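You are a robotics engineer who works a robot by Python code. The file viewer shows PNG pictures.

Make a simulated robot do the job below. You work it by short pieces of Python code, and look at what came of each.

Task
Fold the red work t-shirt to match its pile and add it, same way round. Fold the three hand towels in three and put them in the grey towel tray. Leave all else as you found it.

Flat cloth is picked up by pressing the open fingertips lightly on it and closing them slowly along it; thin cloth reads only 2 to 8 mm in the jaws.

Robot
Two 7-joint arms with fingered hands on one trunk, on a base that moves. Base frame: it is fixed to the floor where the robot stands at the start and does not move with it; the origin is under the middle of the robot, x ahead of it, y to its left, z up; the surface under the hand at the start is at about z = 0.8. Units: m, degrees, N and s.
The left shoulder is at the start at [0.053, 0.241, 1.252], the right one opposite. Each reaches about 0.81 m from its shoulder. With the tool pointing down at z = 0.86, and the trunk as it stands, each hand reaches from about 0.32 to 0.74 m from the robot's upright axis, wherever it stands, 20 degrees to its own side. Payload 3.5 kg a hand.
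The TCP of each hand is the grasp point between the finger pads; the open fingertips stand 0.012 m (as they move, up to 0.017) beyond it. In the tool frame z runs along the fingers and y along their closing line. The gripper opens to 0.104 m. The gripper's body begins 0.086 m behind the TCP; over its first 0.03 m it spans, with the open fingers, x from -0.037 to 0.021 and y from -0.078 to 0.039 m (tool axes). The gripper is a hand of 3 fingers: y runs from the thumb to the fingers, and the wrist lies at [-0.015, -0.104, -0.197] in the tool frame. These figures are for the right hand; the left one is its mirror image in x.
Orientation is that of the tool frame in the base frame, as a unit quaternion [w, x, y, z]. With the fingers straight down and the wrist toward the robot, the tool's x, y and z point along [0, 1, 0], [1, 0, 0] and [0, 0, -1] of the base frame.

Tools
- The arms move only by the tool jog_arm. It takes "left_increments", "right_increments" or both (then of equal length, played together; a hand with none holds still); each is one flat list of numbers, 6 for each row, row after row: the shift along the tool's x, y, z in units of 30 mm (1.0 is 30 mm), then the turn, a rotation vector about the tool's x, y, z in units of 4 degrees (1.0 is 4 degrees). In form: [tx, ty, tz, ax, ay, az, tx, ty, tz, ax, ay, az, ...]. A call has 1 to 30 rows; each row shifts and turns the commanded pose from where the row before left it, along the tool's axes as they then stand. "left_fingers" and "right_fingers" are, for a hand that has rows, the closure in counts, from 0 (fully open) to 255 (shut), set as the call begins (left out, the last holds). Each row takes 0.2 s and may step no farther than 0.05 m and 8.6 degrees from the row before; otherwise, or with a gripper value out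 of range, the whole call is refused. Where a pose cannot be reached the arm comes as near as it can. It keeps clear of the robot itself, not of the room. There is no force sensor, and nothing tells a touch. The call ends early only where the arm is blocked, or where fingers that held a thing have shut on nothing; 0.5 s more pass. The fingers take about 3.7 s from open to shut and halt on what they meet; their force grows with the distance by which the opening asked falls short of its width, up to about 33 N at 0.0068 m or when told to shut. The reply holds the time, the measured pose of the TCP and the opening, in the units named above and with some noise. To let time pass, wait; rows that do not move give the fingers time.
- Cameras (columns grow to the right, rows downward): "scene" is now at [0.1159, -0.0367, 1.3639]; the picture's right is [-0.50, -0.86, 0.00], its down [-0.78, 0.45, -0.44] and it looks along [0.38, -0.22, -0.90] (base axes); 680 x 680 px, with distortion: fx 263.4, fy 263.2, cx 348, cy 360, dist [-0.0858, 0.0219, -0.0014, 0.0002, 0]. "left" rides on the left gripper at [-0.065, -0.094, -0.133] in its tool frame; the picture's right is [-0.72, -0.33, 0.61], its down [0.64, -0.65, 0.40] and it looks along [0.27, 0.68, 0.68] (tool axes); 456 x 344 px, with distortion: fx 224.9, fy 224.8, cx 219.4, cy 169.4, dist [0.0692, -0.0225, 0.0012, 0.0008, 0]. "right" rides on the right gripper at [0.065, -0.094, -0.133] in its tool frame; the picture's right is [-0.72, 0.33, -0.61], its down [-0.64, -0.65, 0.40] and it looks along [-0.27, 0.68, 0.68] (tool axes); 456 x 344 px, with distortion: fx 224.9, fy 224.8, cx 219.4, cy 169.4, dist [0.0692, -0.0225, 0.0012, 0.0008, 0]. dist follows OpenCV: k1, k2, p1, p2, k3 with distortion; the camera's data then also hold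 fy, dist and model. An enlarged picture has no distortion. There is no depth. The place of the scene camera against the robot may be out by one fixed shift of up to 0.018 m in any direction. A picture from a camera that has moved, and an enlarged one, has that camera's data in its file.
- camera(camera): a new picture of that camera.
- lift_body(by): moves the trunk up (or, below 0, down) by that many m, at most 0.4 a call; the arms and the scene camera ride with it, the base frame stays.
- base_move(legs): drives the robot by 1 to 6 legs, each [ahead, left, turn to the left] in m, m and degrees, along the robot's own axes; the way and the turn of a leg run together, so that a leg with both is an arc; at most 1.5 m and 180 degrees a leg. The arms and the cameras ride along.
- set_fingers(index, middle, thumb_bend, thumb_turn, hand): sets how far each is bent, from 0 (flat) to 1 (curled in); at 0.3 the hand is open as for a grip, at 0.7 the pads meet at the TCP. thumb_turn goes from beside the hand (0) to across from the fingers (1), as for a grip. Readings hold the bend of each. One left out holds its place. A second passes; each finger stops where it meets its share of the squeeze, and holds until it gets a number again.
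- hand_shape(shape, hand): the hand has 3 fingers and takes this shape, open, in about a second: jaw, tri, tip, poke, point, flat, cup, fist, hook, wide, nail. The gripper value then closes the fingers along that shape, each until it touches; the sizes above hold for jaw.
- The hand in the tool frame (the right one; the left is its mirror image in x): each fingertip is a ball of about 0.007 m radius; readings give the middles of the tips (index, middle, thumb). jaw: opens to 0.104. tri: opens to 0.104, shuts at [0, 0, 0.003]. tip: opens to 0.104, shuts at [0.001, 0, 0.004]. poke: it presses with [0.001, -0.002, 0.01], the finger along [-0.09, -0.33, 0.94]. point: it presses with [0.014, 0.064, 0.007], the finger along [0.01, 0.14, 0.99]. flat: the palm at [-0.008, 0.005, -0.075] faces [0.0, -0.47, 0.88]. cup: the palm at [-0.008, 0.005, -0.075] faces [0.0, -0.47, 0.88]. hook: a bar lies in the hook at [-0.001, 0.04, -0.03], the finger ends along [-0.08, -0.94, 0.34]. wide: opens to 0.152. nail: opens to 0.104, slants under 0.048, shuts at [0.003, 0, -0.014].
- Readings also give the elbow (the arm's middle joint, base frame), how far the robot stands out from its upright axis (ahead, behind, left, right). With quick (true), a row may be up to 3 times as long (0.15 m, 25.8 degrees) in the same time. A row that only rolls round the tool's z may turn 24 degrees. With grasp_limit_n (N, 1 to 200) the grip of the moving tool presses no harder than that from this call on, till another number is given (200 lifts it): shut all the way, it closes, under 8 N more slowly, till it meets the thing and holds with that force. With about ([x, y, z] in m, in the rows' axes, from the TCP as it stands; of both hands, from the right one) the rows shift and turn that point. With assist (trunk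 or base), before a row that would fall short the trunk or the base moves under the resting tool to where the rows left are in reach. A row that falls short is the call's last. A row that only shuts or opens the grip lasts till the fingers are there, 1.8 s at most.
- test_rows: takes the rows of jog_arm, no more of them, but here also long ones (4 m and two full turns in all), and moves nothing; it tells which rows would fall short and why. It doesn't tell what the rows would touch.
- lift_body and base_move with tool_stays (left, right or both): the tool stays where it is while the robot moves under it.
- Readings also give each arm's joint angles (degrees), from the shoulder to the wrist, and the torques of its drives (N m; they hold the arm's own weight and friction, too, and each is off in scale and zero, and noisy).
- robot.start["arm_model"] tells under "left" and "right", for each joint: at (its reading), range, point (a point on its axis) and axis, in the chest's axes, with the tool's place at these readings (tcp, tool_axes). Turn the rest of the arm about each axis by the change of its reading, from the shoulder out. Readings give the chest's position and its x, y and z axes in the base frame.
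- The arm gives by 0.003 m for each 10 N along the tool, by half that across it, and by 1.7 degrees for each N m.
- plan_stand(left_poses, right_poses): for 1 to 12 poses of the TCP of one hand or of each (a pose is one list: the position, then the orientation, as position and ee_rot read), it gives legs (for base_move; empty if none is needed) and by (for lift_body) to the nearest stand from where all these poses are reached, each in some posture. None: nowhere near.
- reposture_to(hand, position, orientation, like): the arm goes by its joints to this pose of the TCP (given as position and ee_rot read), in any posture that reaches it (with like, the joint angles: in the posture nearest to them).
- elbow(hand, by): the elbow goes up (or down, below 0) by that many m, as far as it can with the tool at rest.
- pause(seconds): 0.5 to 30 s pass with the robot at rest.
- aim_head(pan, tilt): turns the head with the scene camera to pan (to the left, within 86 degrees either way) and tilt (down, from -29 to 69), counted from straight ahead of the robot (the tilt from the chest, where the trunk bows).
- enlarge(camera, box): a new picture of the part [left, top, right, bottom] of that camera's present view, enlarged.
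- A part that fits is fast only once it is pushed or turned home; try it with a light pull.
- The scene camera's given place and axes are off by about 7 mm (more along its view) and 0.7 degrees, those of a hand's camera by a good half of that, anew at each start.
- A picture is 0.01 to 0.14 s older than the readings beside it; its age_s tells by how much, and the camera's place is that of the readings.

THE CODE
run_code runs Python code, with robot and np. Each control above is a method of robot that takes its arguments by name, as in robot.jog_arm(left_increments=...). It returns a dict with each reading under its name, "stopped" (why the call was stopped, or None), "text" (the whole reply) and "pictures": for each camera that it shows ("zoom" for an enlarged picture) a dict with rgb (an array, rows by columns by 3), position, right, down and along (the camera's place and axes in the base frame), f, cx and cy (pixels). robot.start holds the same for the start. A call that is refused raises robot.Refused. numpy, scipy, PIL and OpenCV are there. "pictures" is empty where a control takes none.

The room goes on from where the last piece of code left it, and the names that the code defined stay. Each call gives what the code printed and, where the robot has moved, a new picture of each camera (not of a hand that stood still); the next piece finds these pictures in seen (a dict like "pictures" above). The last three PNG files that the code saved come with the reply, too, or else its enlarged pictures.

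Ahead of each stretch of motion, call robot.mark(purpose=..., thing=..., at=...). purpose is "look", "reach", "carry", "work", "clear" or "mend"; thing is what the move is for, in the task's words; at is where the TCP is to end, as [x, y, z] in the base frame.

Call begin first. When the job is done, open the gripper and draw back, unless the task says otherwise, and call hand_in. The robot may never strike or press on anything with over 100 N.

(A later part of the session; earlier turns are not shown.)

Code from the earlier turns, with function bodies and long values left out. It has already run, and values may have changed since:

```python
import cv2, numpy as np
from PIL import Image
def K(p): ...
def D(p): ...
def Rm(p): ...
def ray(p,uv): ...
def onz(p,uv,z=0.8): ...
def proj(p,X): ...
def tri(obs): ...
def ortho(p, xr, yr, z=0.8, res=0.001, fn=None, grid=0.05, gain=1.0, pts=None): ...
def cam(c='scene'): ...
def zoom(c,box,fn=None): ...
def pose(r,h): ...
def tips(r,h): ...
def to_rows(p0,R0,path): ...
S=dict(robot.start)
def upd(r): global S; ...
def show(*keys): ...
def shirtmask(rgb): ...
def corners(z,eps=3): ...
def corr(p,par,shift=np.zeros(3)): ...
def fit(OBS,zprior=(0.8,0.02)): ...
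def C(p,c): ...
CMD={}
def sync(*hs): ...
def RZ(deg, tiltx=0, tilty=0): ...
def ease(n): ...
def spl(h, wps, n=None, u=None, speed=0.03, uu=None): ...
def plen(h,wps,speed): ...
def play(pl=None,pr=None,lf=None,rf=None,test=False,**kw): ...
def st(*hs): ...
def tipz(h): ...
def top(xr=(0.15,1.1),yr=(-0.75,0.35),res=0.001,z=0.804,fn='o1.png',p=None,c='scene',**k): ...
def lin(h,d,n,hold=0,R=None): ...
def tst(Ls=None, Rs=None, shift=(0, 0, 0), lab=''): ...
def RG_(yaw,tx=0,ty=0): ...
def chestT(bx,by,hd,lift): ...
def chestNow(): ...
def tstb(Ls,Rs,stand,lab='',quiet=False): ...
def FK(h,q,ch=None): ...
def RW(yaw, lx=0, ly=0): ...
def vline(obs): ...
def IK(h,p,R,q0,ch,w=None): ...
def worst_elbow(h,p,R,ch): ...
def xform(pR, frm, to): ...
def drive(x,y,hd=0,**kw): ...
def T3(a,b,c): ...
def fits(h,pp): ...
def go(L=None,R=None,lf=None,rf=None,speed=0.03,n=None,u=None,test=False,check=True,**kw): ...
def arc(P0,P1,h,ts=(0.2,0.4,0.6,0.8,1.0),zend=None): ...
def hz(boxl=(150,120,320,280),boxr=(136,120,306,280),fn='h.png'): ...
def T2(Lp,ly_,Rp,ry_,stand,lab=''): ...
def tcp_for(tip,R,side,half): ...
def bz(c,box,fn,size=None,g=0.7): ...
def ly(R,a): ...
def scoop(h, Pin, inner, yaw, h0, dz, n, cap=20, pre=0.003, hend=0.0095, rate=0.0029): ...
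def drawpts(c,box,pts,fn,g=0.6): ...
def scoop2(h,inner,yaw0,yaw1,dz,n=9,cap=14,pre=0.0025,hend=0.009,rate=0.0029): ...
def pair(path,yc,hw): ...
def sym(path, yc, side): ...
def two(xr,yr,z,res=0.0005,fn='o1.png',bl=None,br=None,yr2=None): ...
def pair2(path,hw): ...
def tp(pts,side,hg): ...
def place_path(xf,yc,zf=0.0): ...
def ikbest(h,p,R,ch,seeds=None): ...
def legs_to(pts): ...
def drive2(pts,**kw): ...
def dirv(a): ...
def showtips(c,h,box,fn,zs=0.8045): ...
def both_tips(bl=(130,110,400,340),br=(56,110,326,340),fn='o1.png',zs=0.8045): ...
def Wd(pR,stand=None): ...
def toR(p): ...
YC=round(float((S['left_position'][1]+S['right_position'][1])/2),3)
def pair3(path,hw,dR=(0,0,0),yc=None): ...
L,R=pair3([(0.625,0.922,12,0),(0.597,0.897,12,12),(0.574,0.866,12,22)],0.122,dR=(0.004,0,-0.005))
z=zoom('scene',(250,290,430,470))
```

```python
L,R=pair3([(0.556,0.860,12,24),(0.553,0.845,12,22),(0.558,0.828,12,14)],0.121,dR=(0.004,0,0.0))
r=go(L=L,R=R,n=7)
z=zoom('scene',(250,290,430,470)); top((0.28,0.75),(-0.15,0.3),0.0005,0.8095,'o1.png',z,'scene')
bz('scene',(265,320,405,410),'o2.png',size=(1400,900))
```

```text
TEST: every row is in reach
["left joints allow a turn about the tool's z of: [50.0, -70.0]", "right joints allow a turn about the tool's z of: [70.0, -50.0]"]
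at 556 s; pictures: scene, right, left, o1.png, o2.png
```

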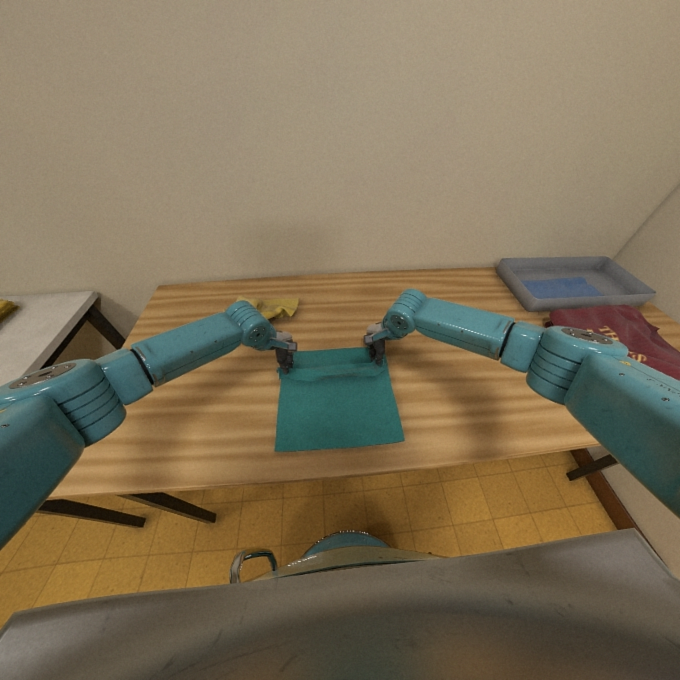

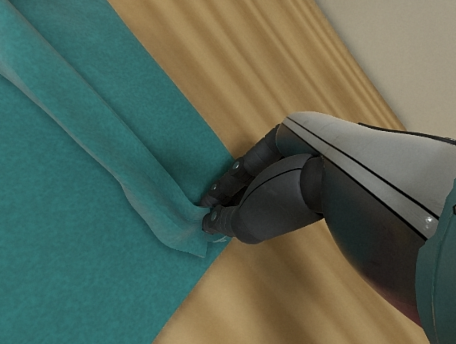

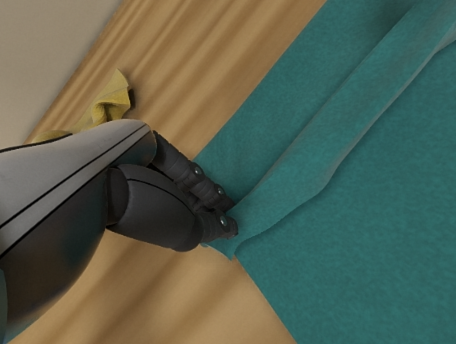

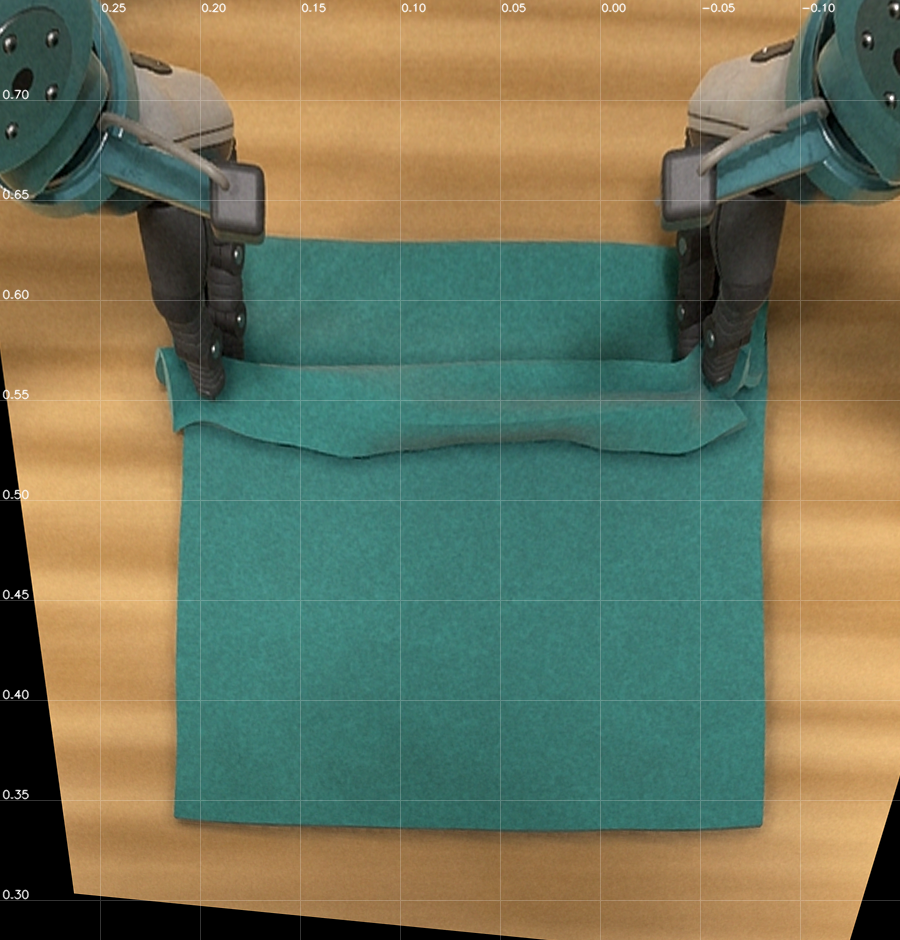

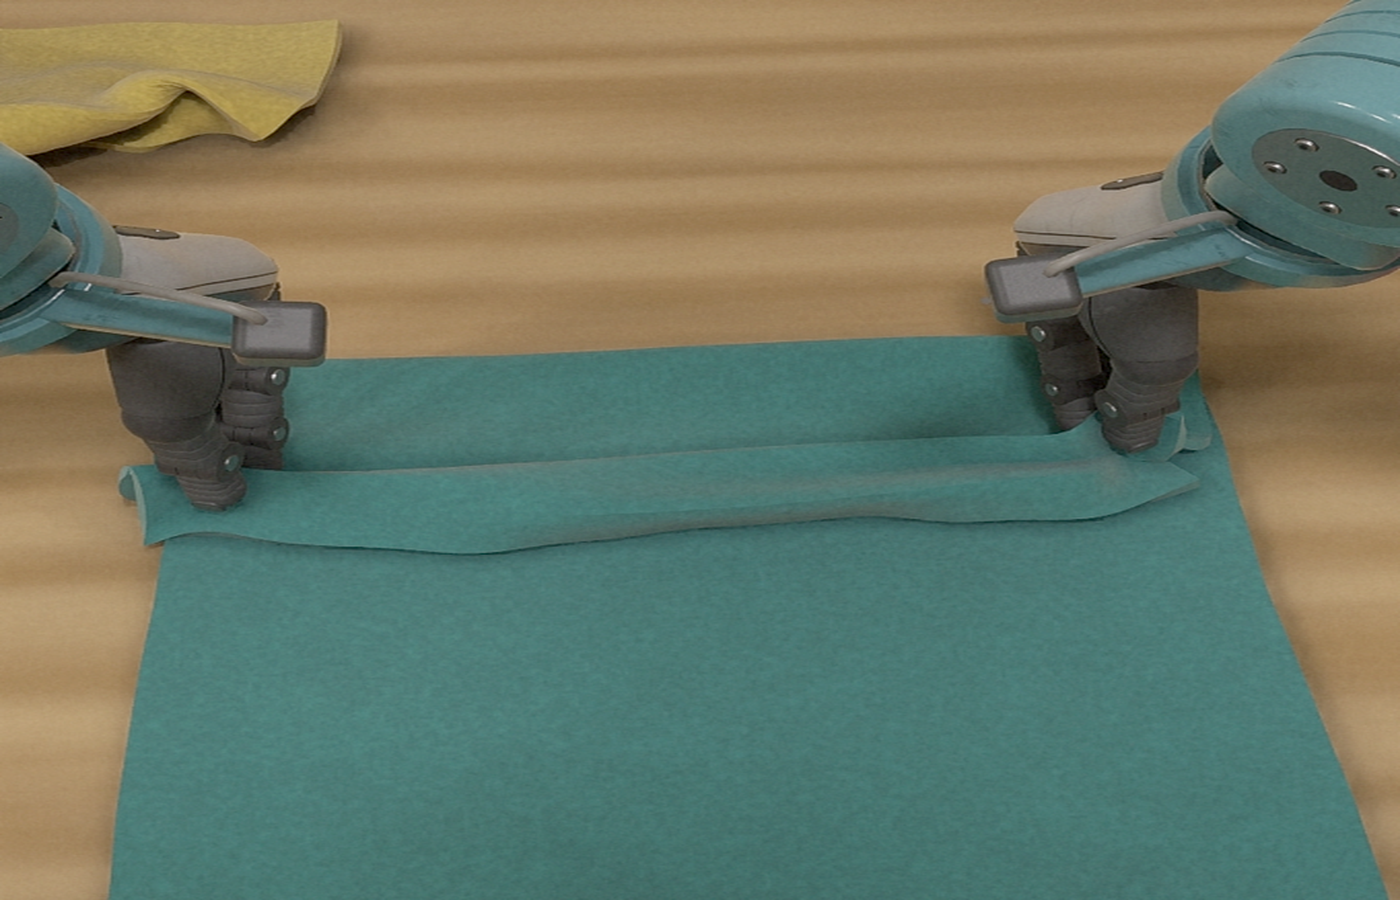

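```python
robot.mark(purpose='clear',thing='green hand towel, first fold',at=[0.60,YC,0.875])
L,R=pair3([(0.553,0.828,12,6)],0.121,dR=(0.004,0,0.0))
r=go(L=L,R=R,lf=135,rf=135,n=8,check=False)
L,R=pair3([(0.555,0.85,12,4),(0.59,0.885,12,0)],0.116)
r=go(L=L,R=R,n=6)
z=zoom('scene',(250,290,430,470)); top((0.28,0.75),(-0.15,0.3),0.0005,0.8095,'o1.png',z,'scene')
bz('scene',(265,320,405,410),'o2.png',size=(1400,900))
```

```text
["left joints allow a turn about the tool's z of: [70.0, -80.0]", "right joints allow a turn about the tool's z of: [80.0, -60.0]"]
TEST: every row is in reach
["left joints allow a turn about the tool's z of: [70.0, -80.0]", "right joints allow a turn about the tool's z of: [80.0, -70.0]"]
at 560 s; pictures: scene, right, left, o1.png, o2.png
```

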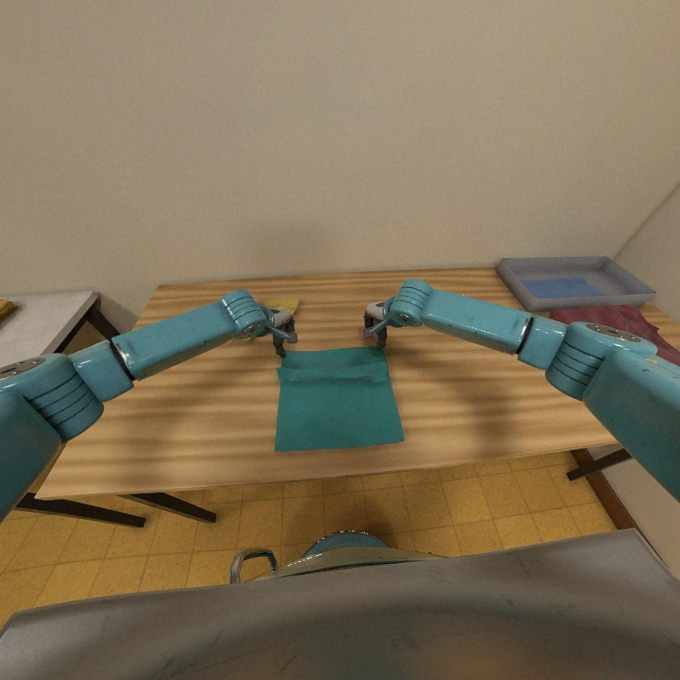

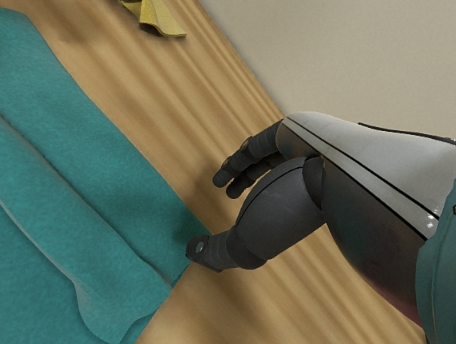

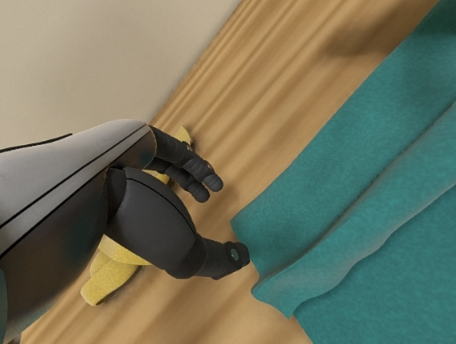

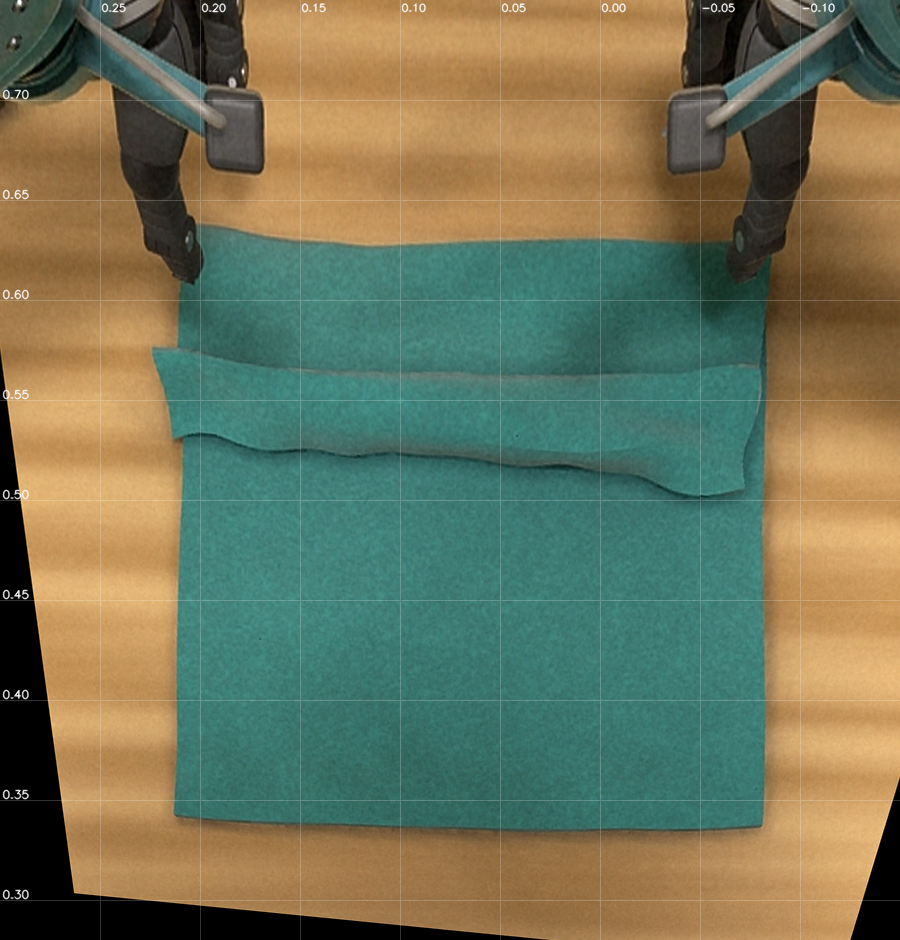

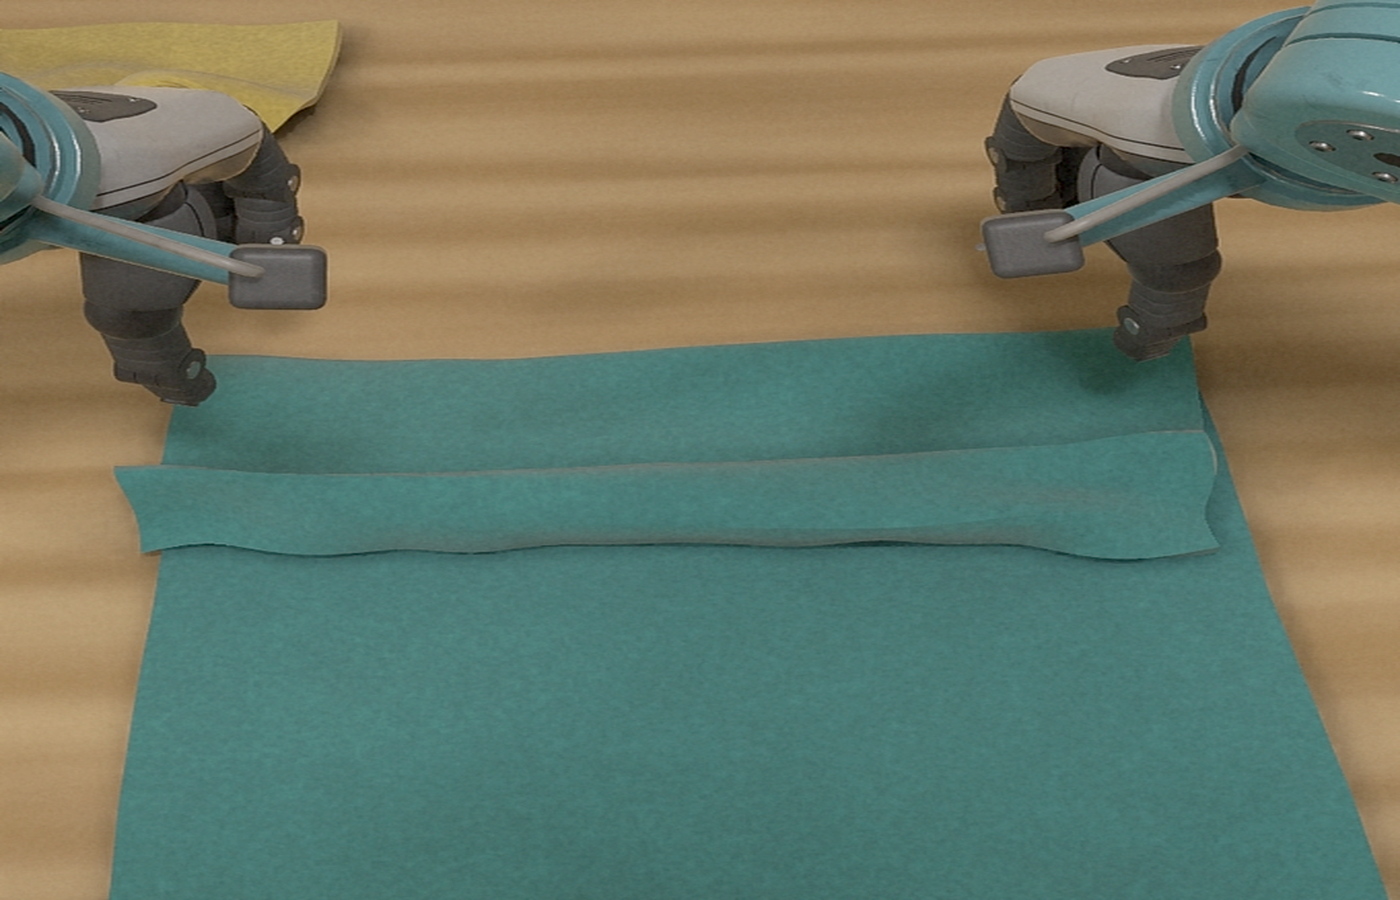

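```python
t=tips(S,'left'); hg=np.linalg.norm((t[0]+t[1])/2-t[2])/2; print(hg)
def stroke(path,dy,yaw,tl):
    L=tp([(x,YC+dy,z,-yaw,tl) for x,z in path],'f',hg); R=tp([(x,YC-dy,z,yaw,tl) for x,z in path],'f',hg); return L,R
L,R=stroke([(0.600,0.845),(0.585,0.822),(0.568,0.821),(0.548,0.8245),(0.528,0.8225),(0.505,0.8205),(0.49,0.8215)],0.085,16,14)
robot.mark(purpose='work',thing='green hand towel, smooth the flap',at=[0.46,YC,0.83])
r=go(L=L,R=R,speed=0.011)
z=zoom('scene',(250,290,430,470)); top((0.28,0.75),(-0.15,0.3),0.0005,0.8095,'o1.png',z,'scene')
bz('scene',(265,320,405,410),'o2.png',size=(1400,900))
```

```text
0.032592608441178804
TEST: every row is in reach
["left joints allow a turn about the tool's z of: [100.0, -110.0]", "right joints allow a turn about the tool's z of: [110.0, -100.0]"]
at 564 s; pictures: scene, right, left, o1.png, o2.png
```

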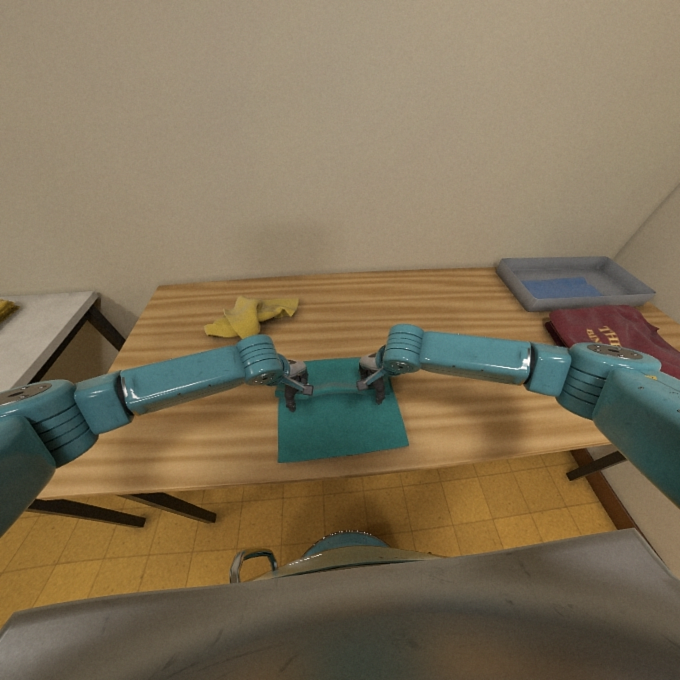

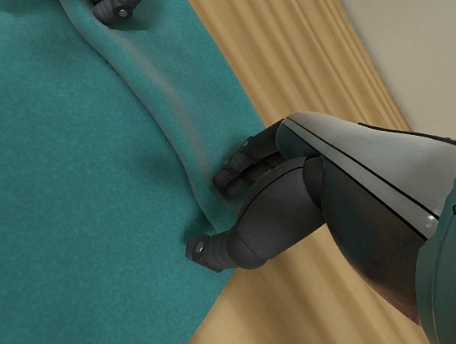

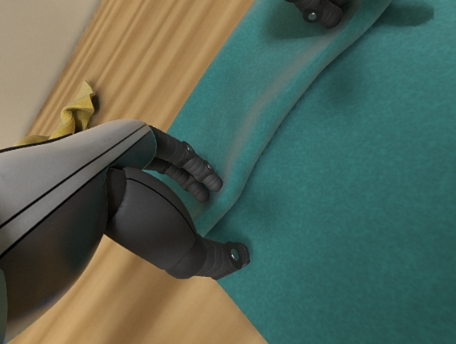

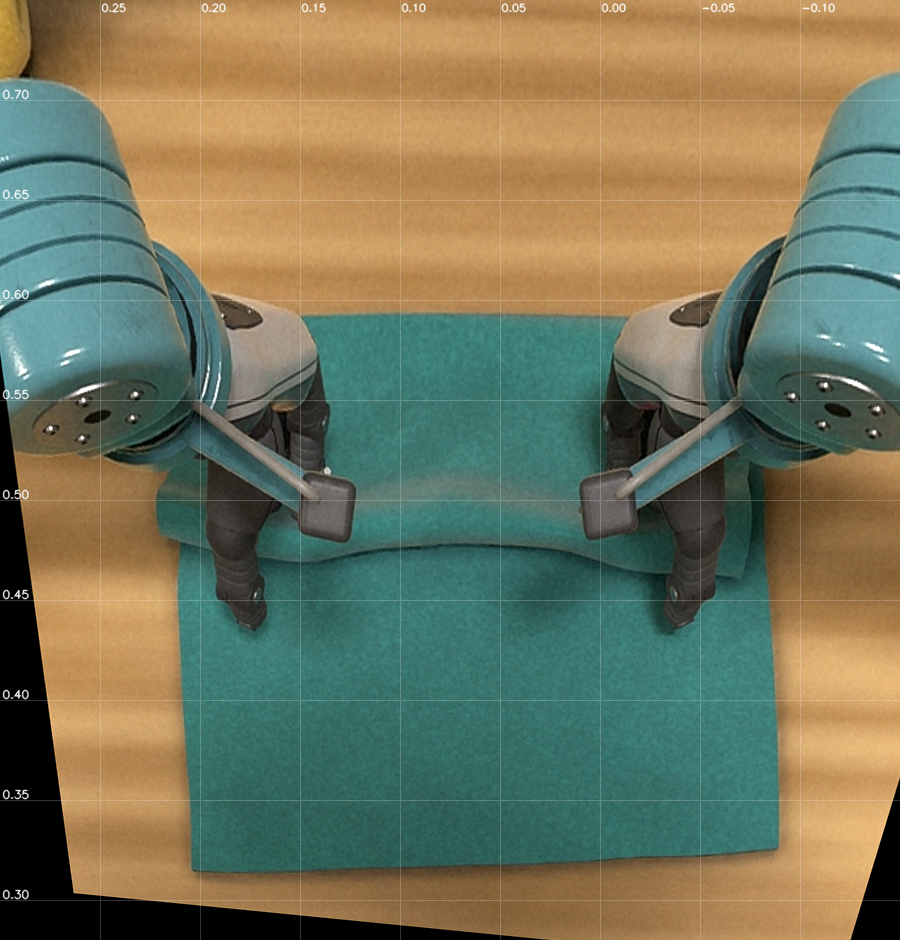

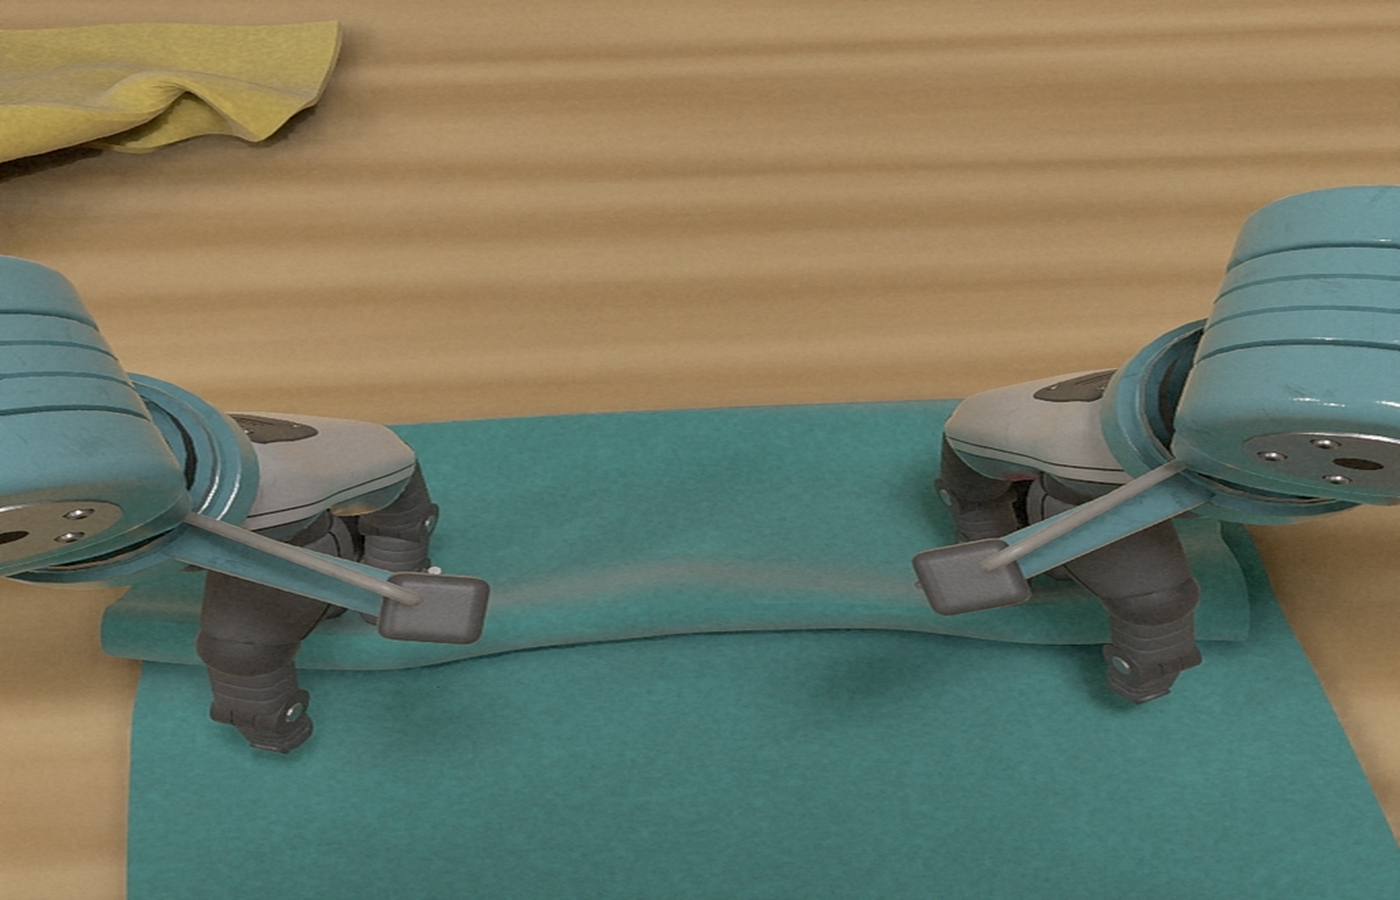

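```python
st()
hz((150,110,330,290),(126,110,306,290),'o1.png')
a=zoom('scene',(268,372,308,412))['rgb']; b=zoom('scene',(368,362,408,402))['rgb']
Image.fromarray(np.clip((np.hstack([a,b])/255.)**0.7*255,0,255).astype(np.uint8)).resize((1400,700),Image.LANCZOS).save('o2.png')
two((0.38,0.62),(-0.12,0.26),0.815,res=0.0005,fn='o3.png')
```

```text
left pos [0.4608 0.16   0.8314] err mm [ 0.7  0.4 -0.6] rot err [-0.1 -0.1  0. ] w 0.0497 bend [0.51, 0.51, 0.5, 1.0]
   tips [[0.4887, 0.1459, 0.8212], [0.4935, 0.1631, 0.8207], [0.429, 0.1692, 0.836]]
   q [64.0, 29.0, -87.1, 93.5, 41.0, -64.8, 57.0] tau [8.56, -0.96, 4.93, 2.34, 0.11, 0.23, 0.03]
right pos [ 0.4598 -0.0274  0.8321] err mm [-0.3  0.2  0.1] rot err [ 0.2 -0.2 -0. ] w 0.0491 bend [0.51, 0.51, 0.51, 1.0]
   tips [[0.487, -0.0136, 0.8209], [0.4907, -0.0297, 0.8216], [0.4277, -0.0362, 0.8364]]
   q [63.3, 29.4, -86.0, 93.7, 41.1, -65.5, 55.7] tau [9.31, 0.78, 6.24, 2.77, -0.2, 0.15, 0.05]
at 564 s; pictures: o1.png, o2.png, o3.png
```

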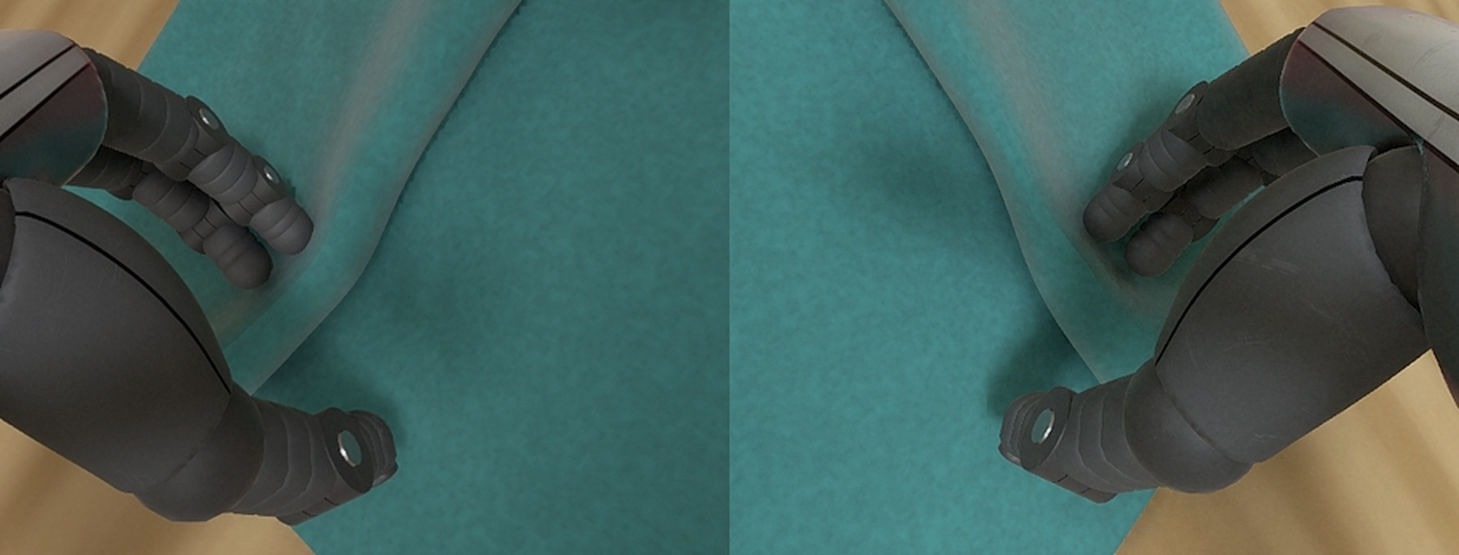

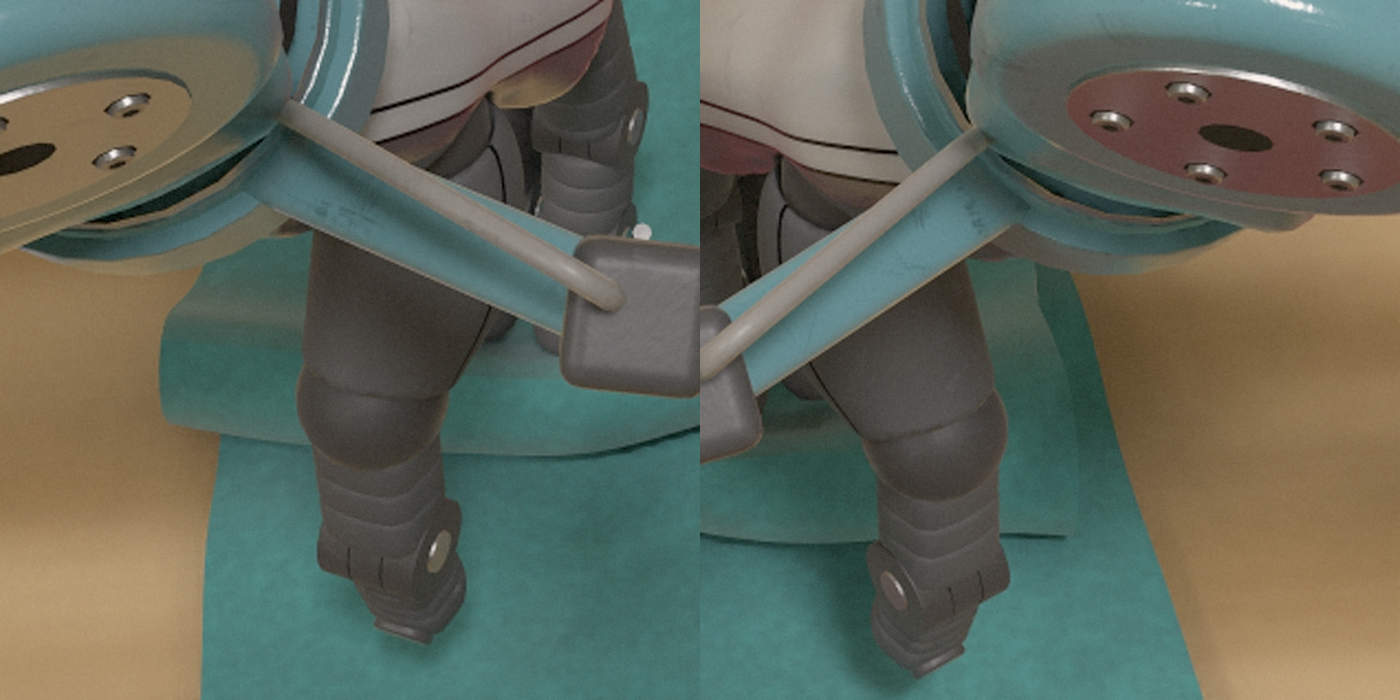

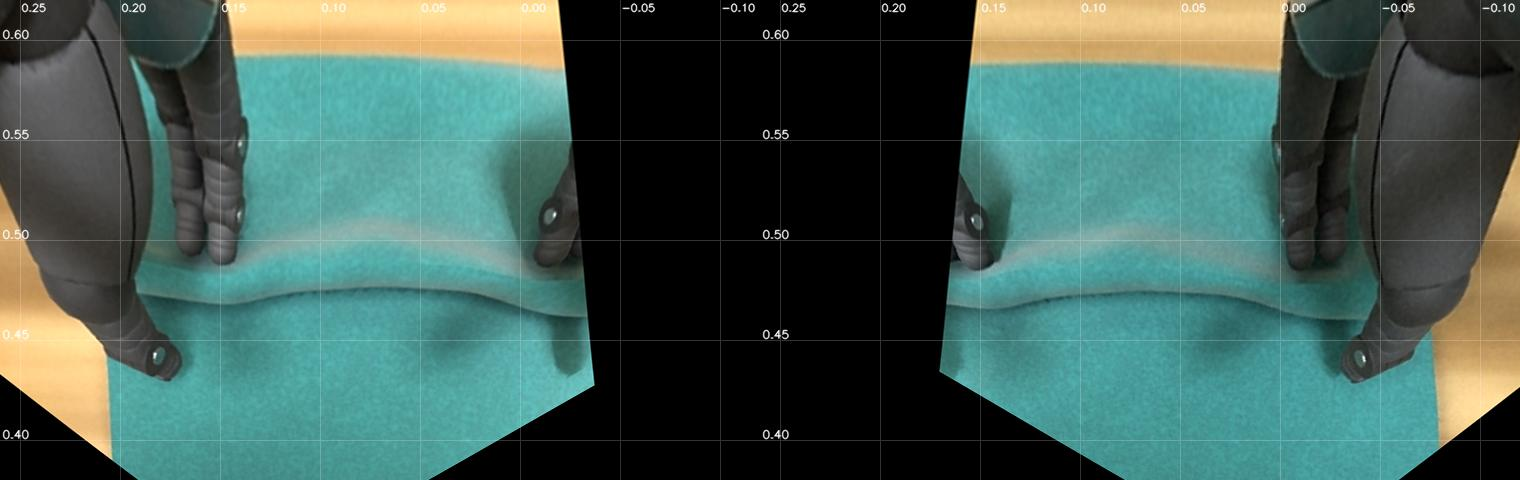

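```python
robot.mark(purpose='mend',thing='green hand towel, take up the rolled end of the flap',at=[0.475,YC,0.82])
tl=-np.degrees(np.arcsin(0.0065/(2*hg)))+1.5
L=tp([(0.497,YC+0.087,0.829,-14,5),(0.503,YC+0.09,0.8235,-12,tl+2),(0.503,YC+0.09,0.820,-12,tl)],'f',hg)
R=tp([(0.494,YC-0.087,0.829,14,5),(0.498,YC-0.09,0.8235,12,tl+2),(0.498,YC-0.09,0.820,12,tl)],'f',hg)
r=go(L=L,R=R,n=7)
st()
hz((150,110,330,290),(126,110,306,290),'o1.png')
```

```text
TEST: every row is in reach
["left joints allow a turn about the tool's z of: [50.0, -150.0]", "right joints allow a turn about the tool's z of: [150.0, -50.0]"]
left pos [0.4717 0.163  0.8201] err mm [ 0.8  0.2 -0.1] rot err [-0.2 -0.1  0.1] w 0.0497 bend [0.51, 0.51, 0.5, 1.0]
   tips [[0.5021, 0.1505, 0.8202], [0.5059, 0.1679, 0.8196], [0.4396, 0.17, 0.8141]]
   q [55.6, 33.3, -87.8, 100.8, 10.9, -60.0, 75.3] tau [7.59, 0.34, 4.91, 3.27, -0.32, 0.24, 0.15]
right pos [ 0.4655 -0.0307  0.8208] err mm [-0.4  0.1  0.6] rot err [ 0.2 -0.3  0. ] w 0.0491 bend [0.51, 0.51, 0.51, 1.0]
   tips [[0.4956, -0.0184, 0.8195], [0.498, -0.0348, 0.8199], [0.4332, -0.0371, 0.8145]]
   q [54.6, 34.1, -86.8, 102.3, 10.9, -60.9, 74.1] tau [7.88, 1.09, 5.36, 2.99, -0.43, 0.28, 0.03]
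at 566 s; pictures: scene, right, left, o1.png
```

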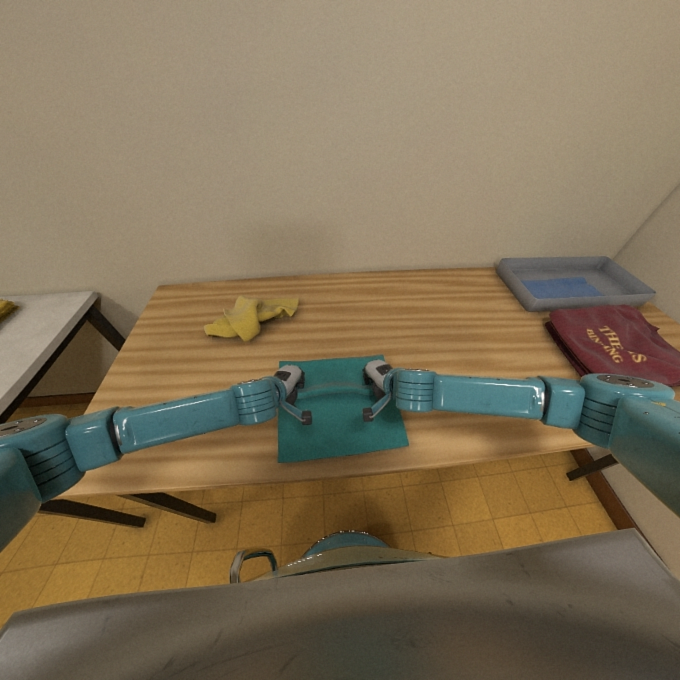

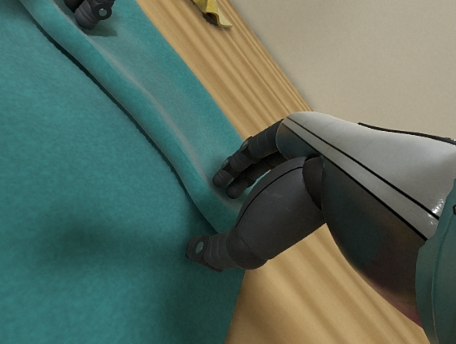

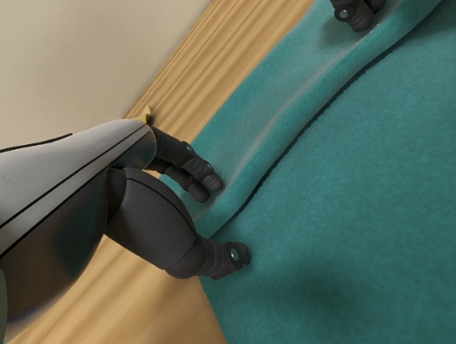

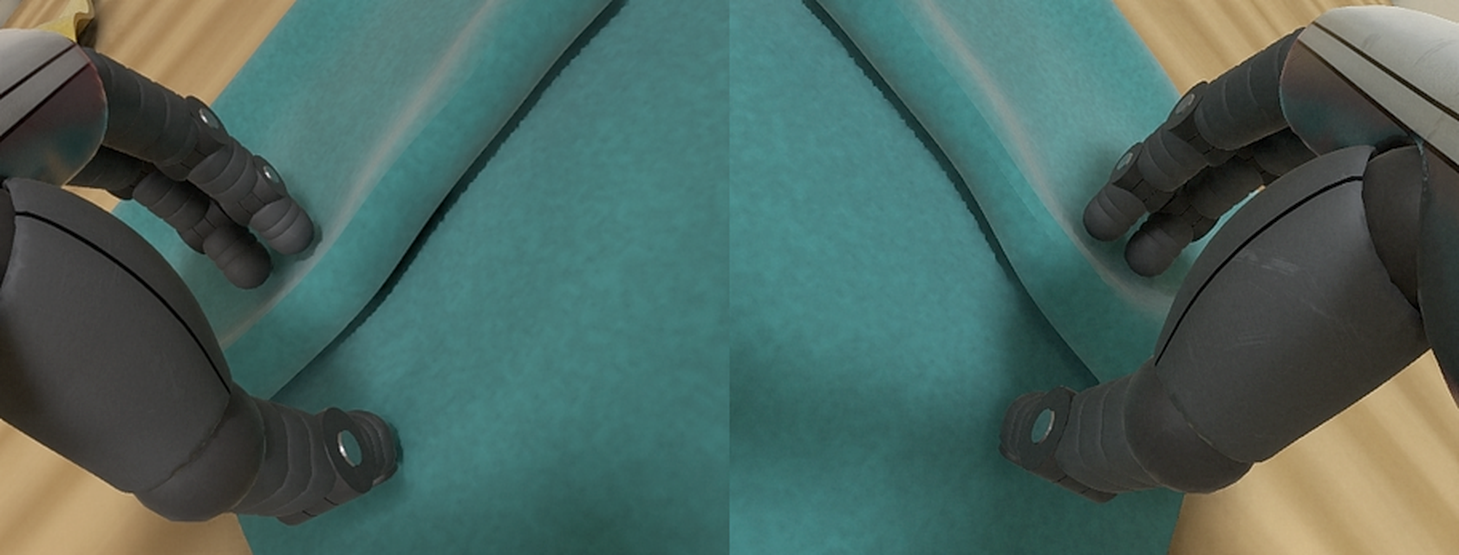

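```python
bz('scene',(300,372,360,412),'o1.png',size=(1200,800))
a=zoom('left',(225,140,290,205))['rgb']; b=zoom('right',(166,140,231,205))['rgb']
Image.fromarray(np.clip((np.hstack([a,b])/255.)**0.8*255,0,255).astype(np.uint8)).resize((1600,800),Image.LANCZOS).save('o2.png')
two((0.40,0.62),(-0.06,0.2),0.81,res=0.0004,fn='o3.png')
```

```text
at 566 s; pictures: o1.png, o2.png, o3.png
```

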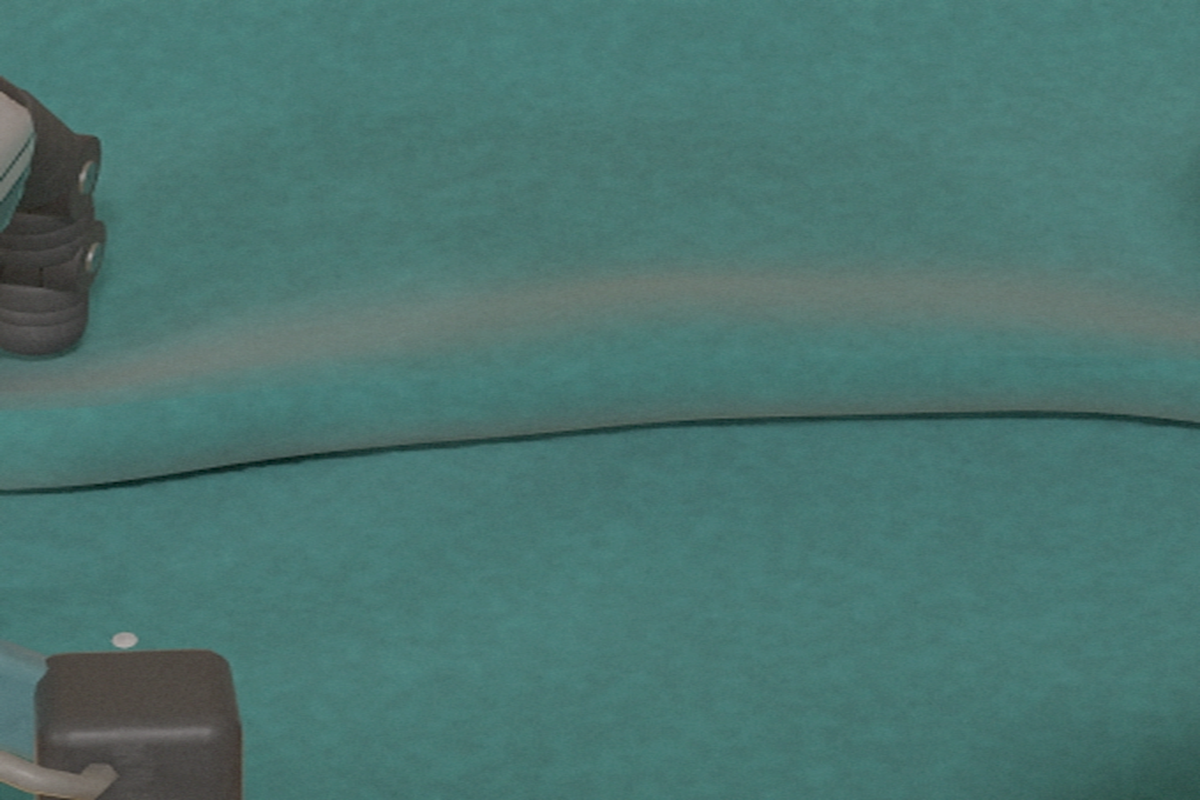

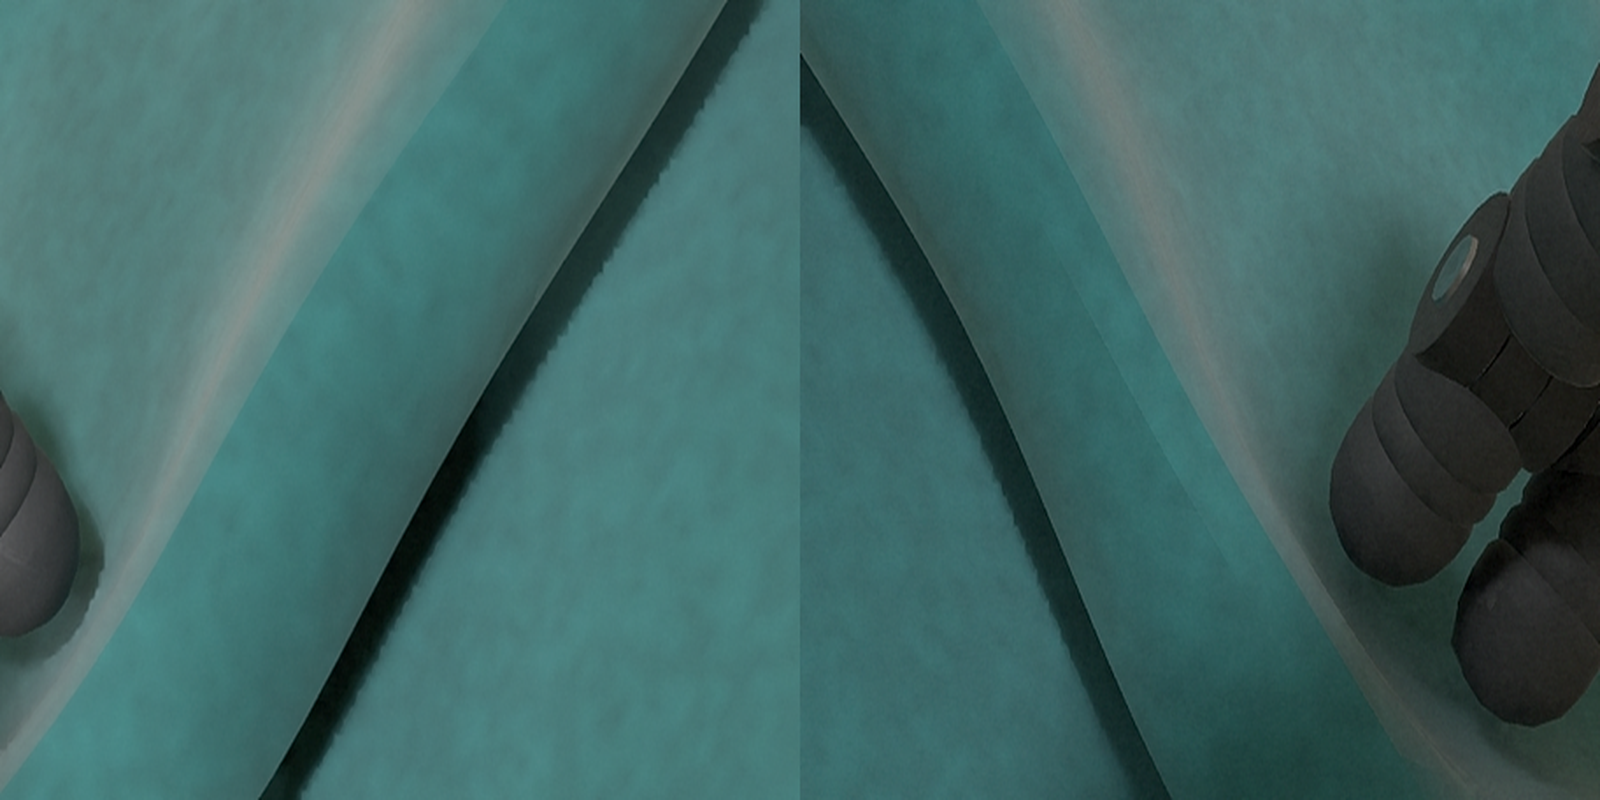

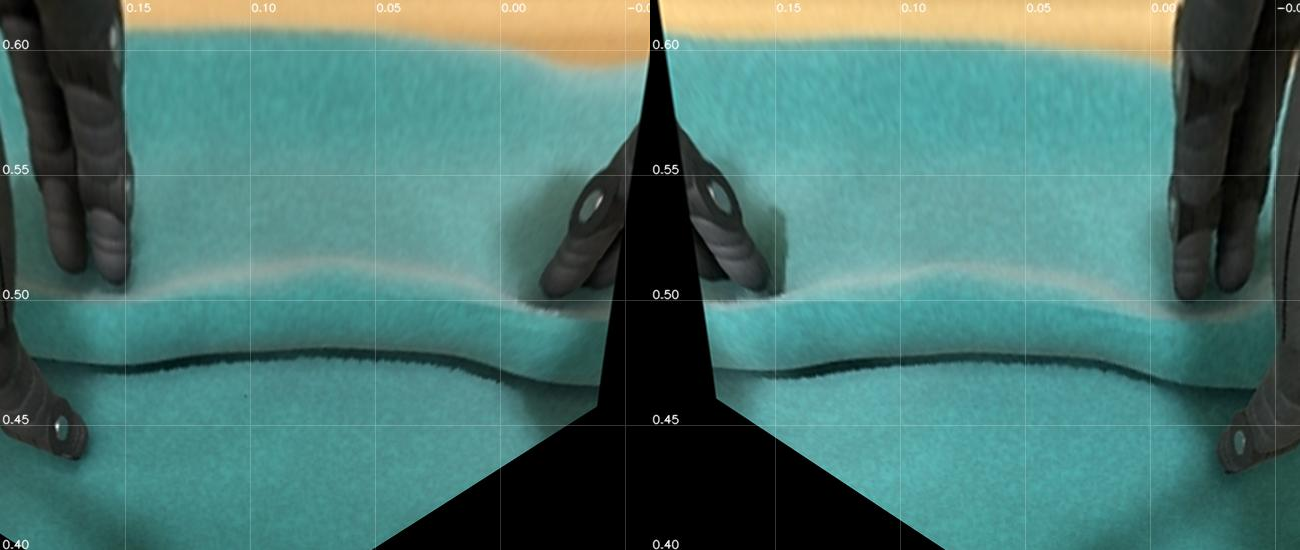

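```python
pl=scoop2('left','f',-12,-12,0.0045,n=10,cap=12,pre=0.0008,hend=0.011)
pr=scoop2('right','f',12,12,0.0045,n=10,cap=12,pre=0.0008,hend=0.011)
r=play(pl,pr,255,255)
print(S['left_bend'],S['right_bend'],S['left_grip_width'],S['right_grip_width'])
hz((150,110,330,290),(126,110,306,290),'o1.png')
xl=CMD['left'][0]; xr=CMD['right'][0]; print(xl,xr)
r=go(L=[(xl+[0.025,0,0.045],RW(-12,0,0))],R=[(xr+[0.028,0,0.045],RW(12,0,0))],n=5)
bz('scene',(265,330,415,470),'o2.png',size=(1125,1050))
hz((150,110,360,320),(96,110,306,320),'o3.png')
```

```text
["left joints allow a turn about the tool's z of: [340.0, -160.0]", "right joints allow a turn about the tool's z of: [160.0, -340.0]"]
[0.7, 0.71, 0.68, 1.0] [0.7, 0.7, 0.69, 1.0] 0.0 0.0
[0.4928 0.1616 0.82  ] [ 0.4855 -0.029   0.8198]
TEST: every row is in reach
["left joints allow a turn about the tool's z of: [40.0, -110.0]", "right joints allow a turn about the tool's z of: [120.0, -40.0]"]
at 571 s; pictures: scene, right, left, o1.png, o2.png, o3.png
```

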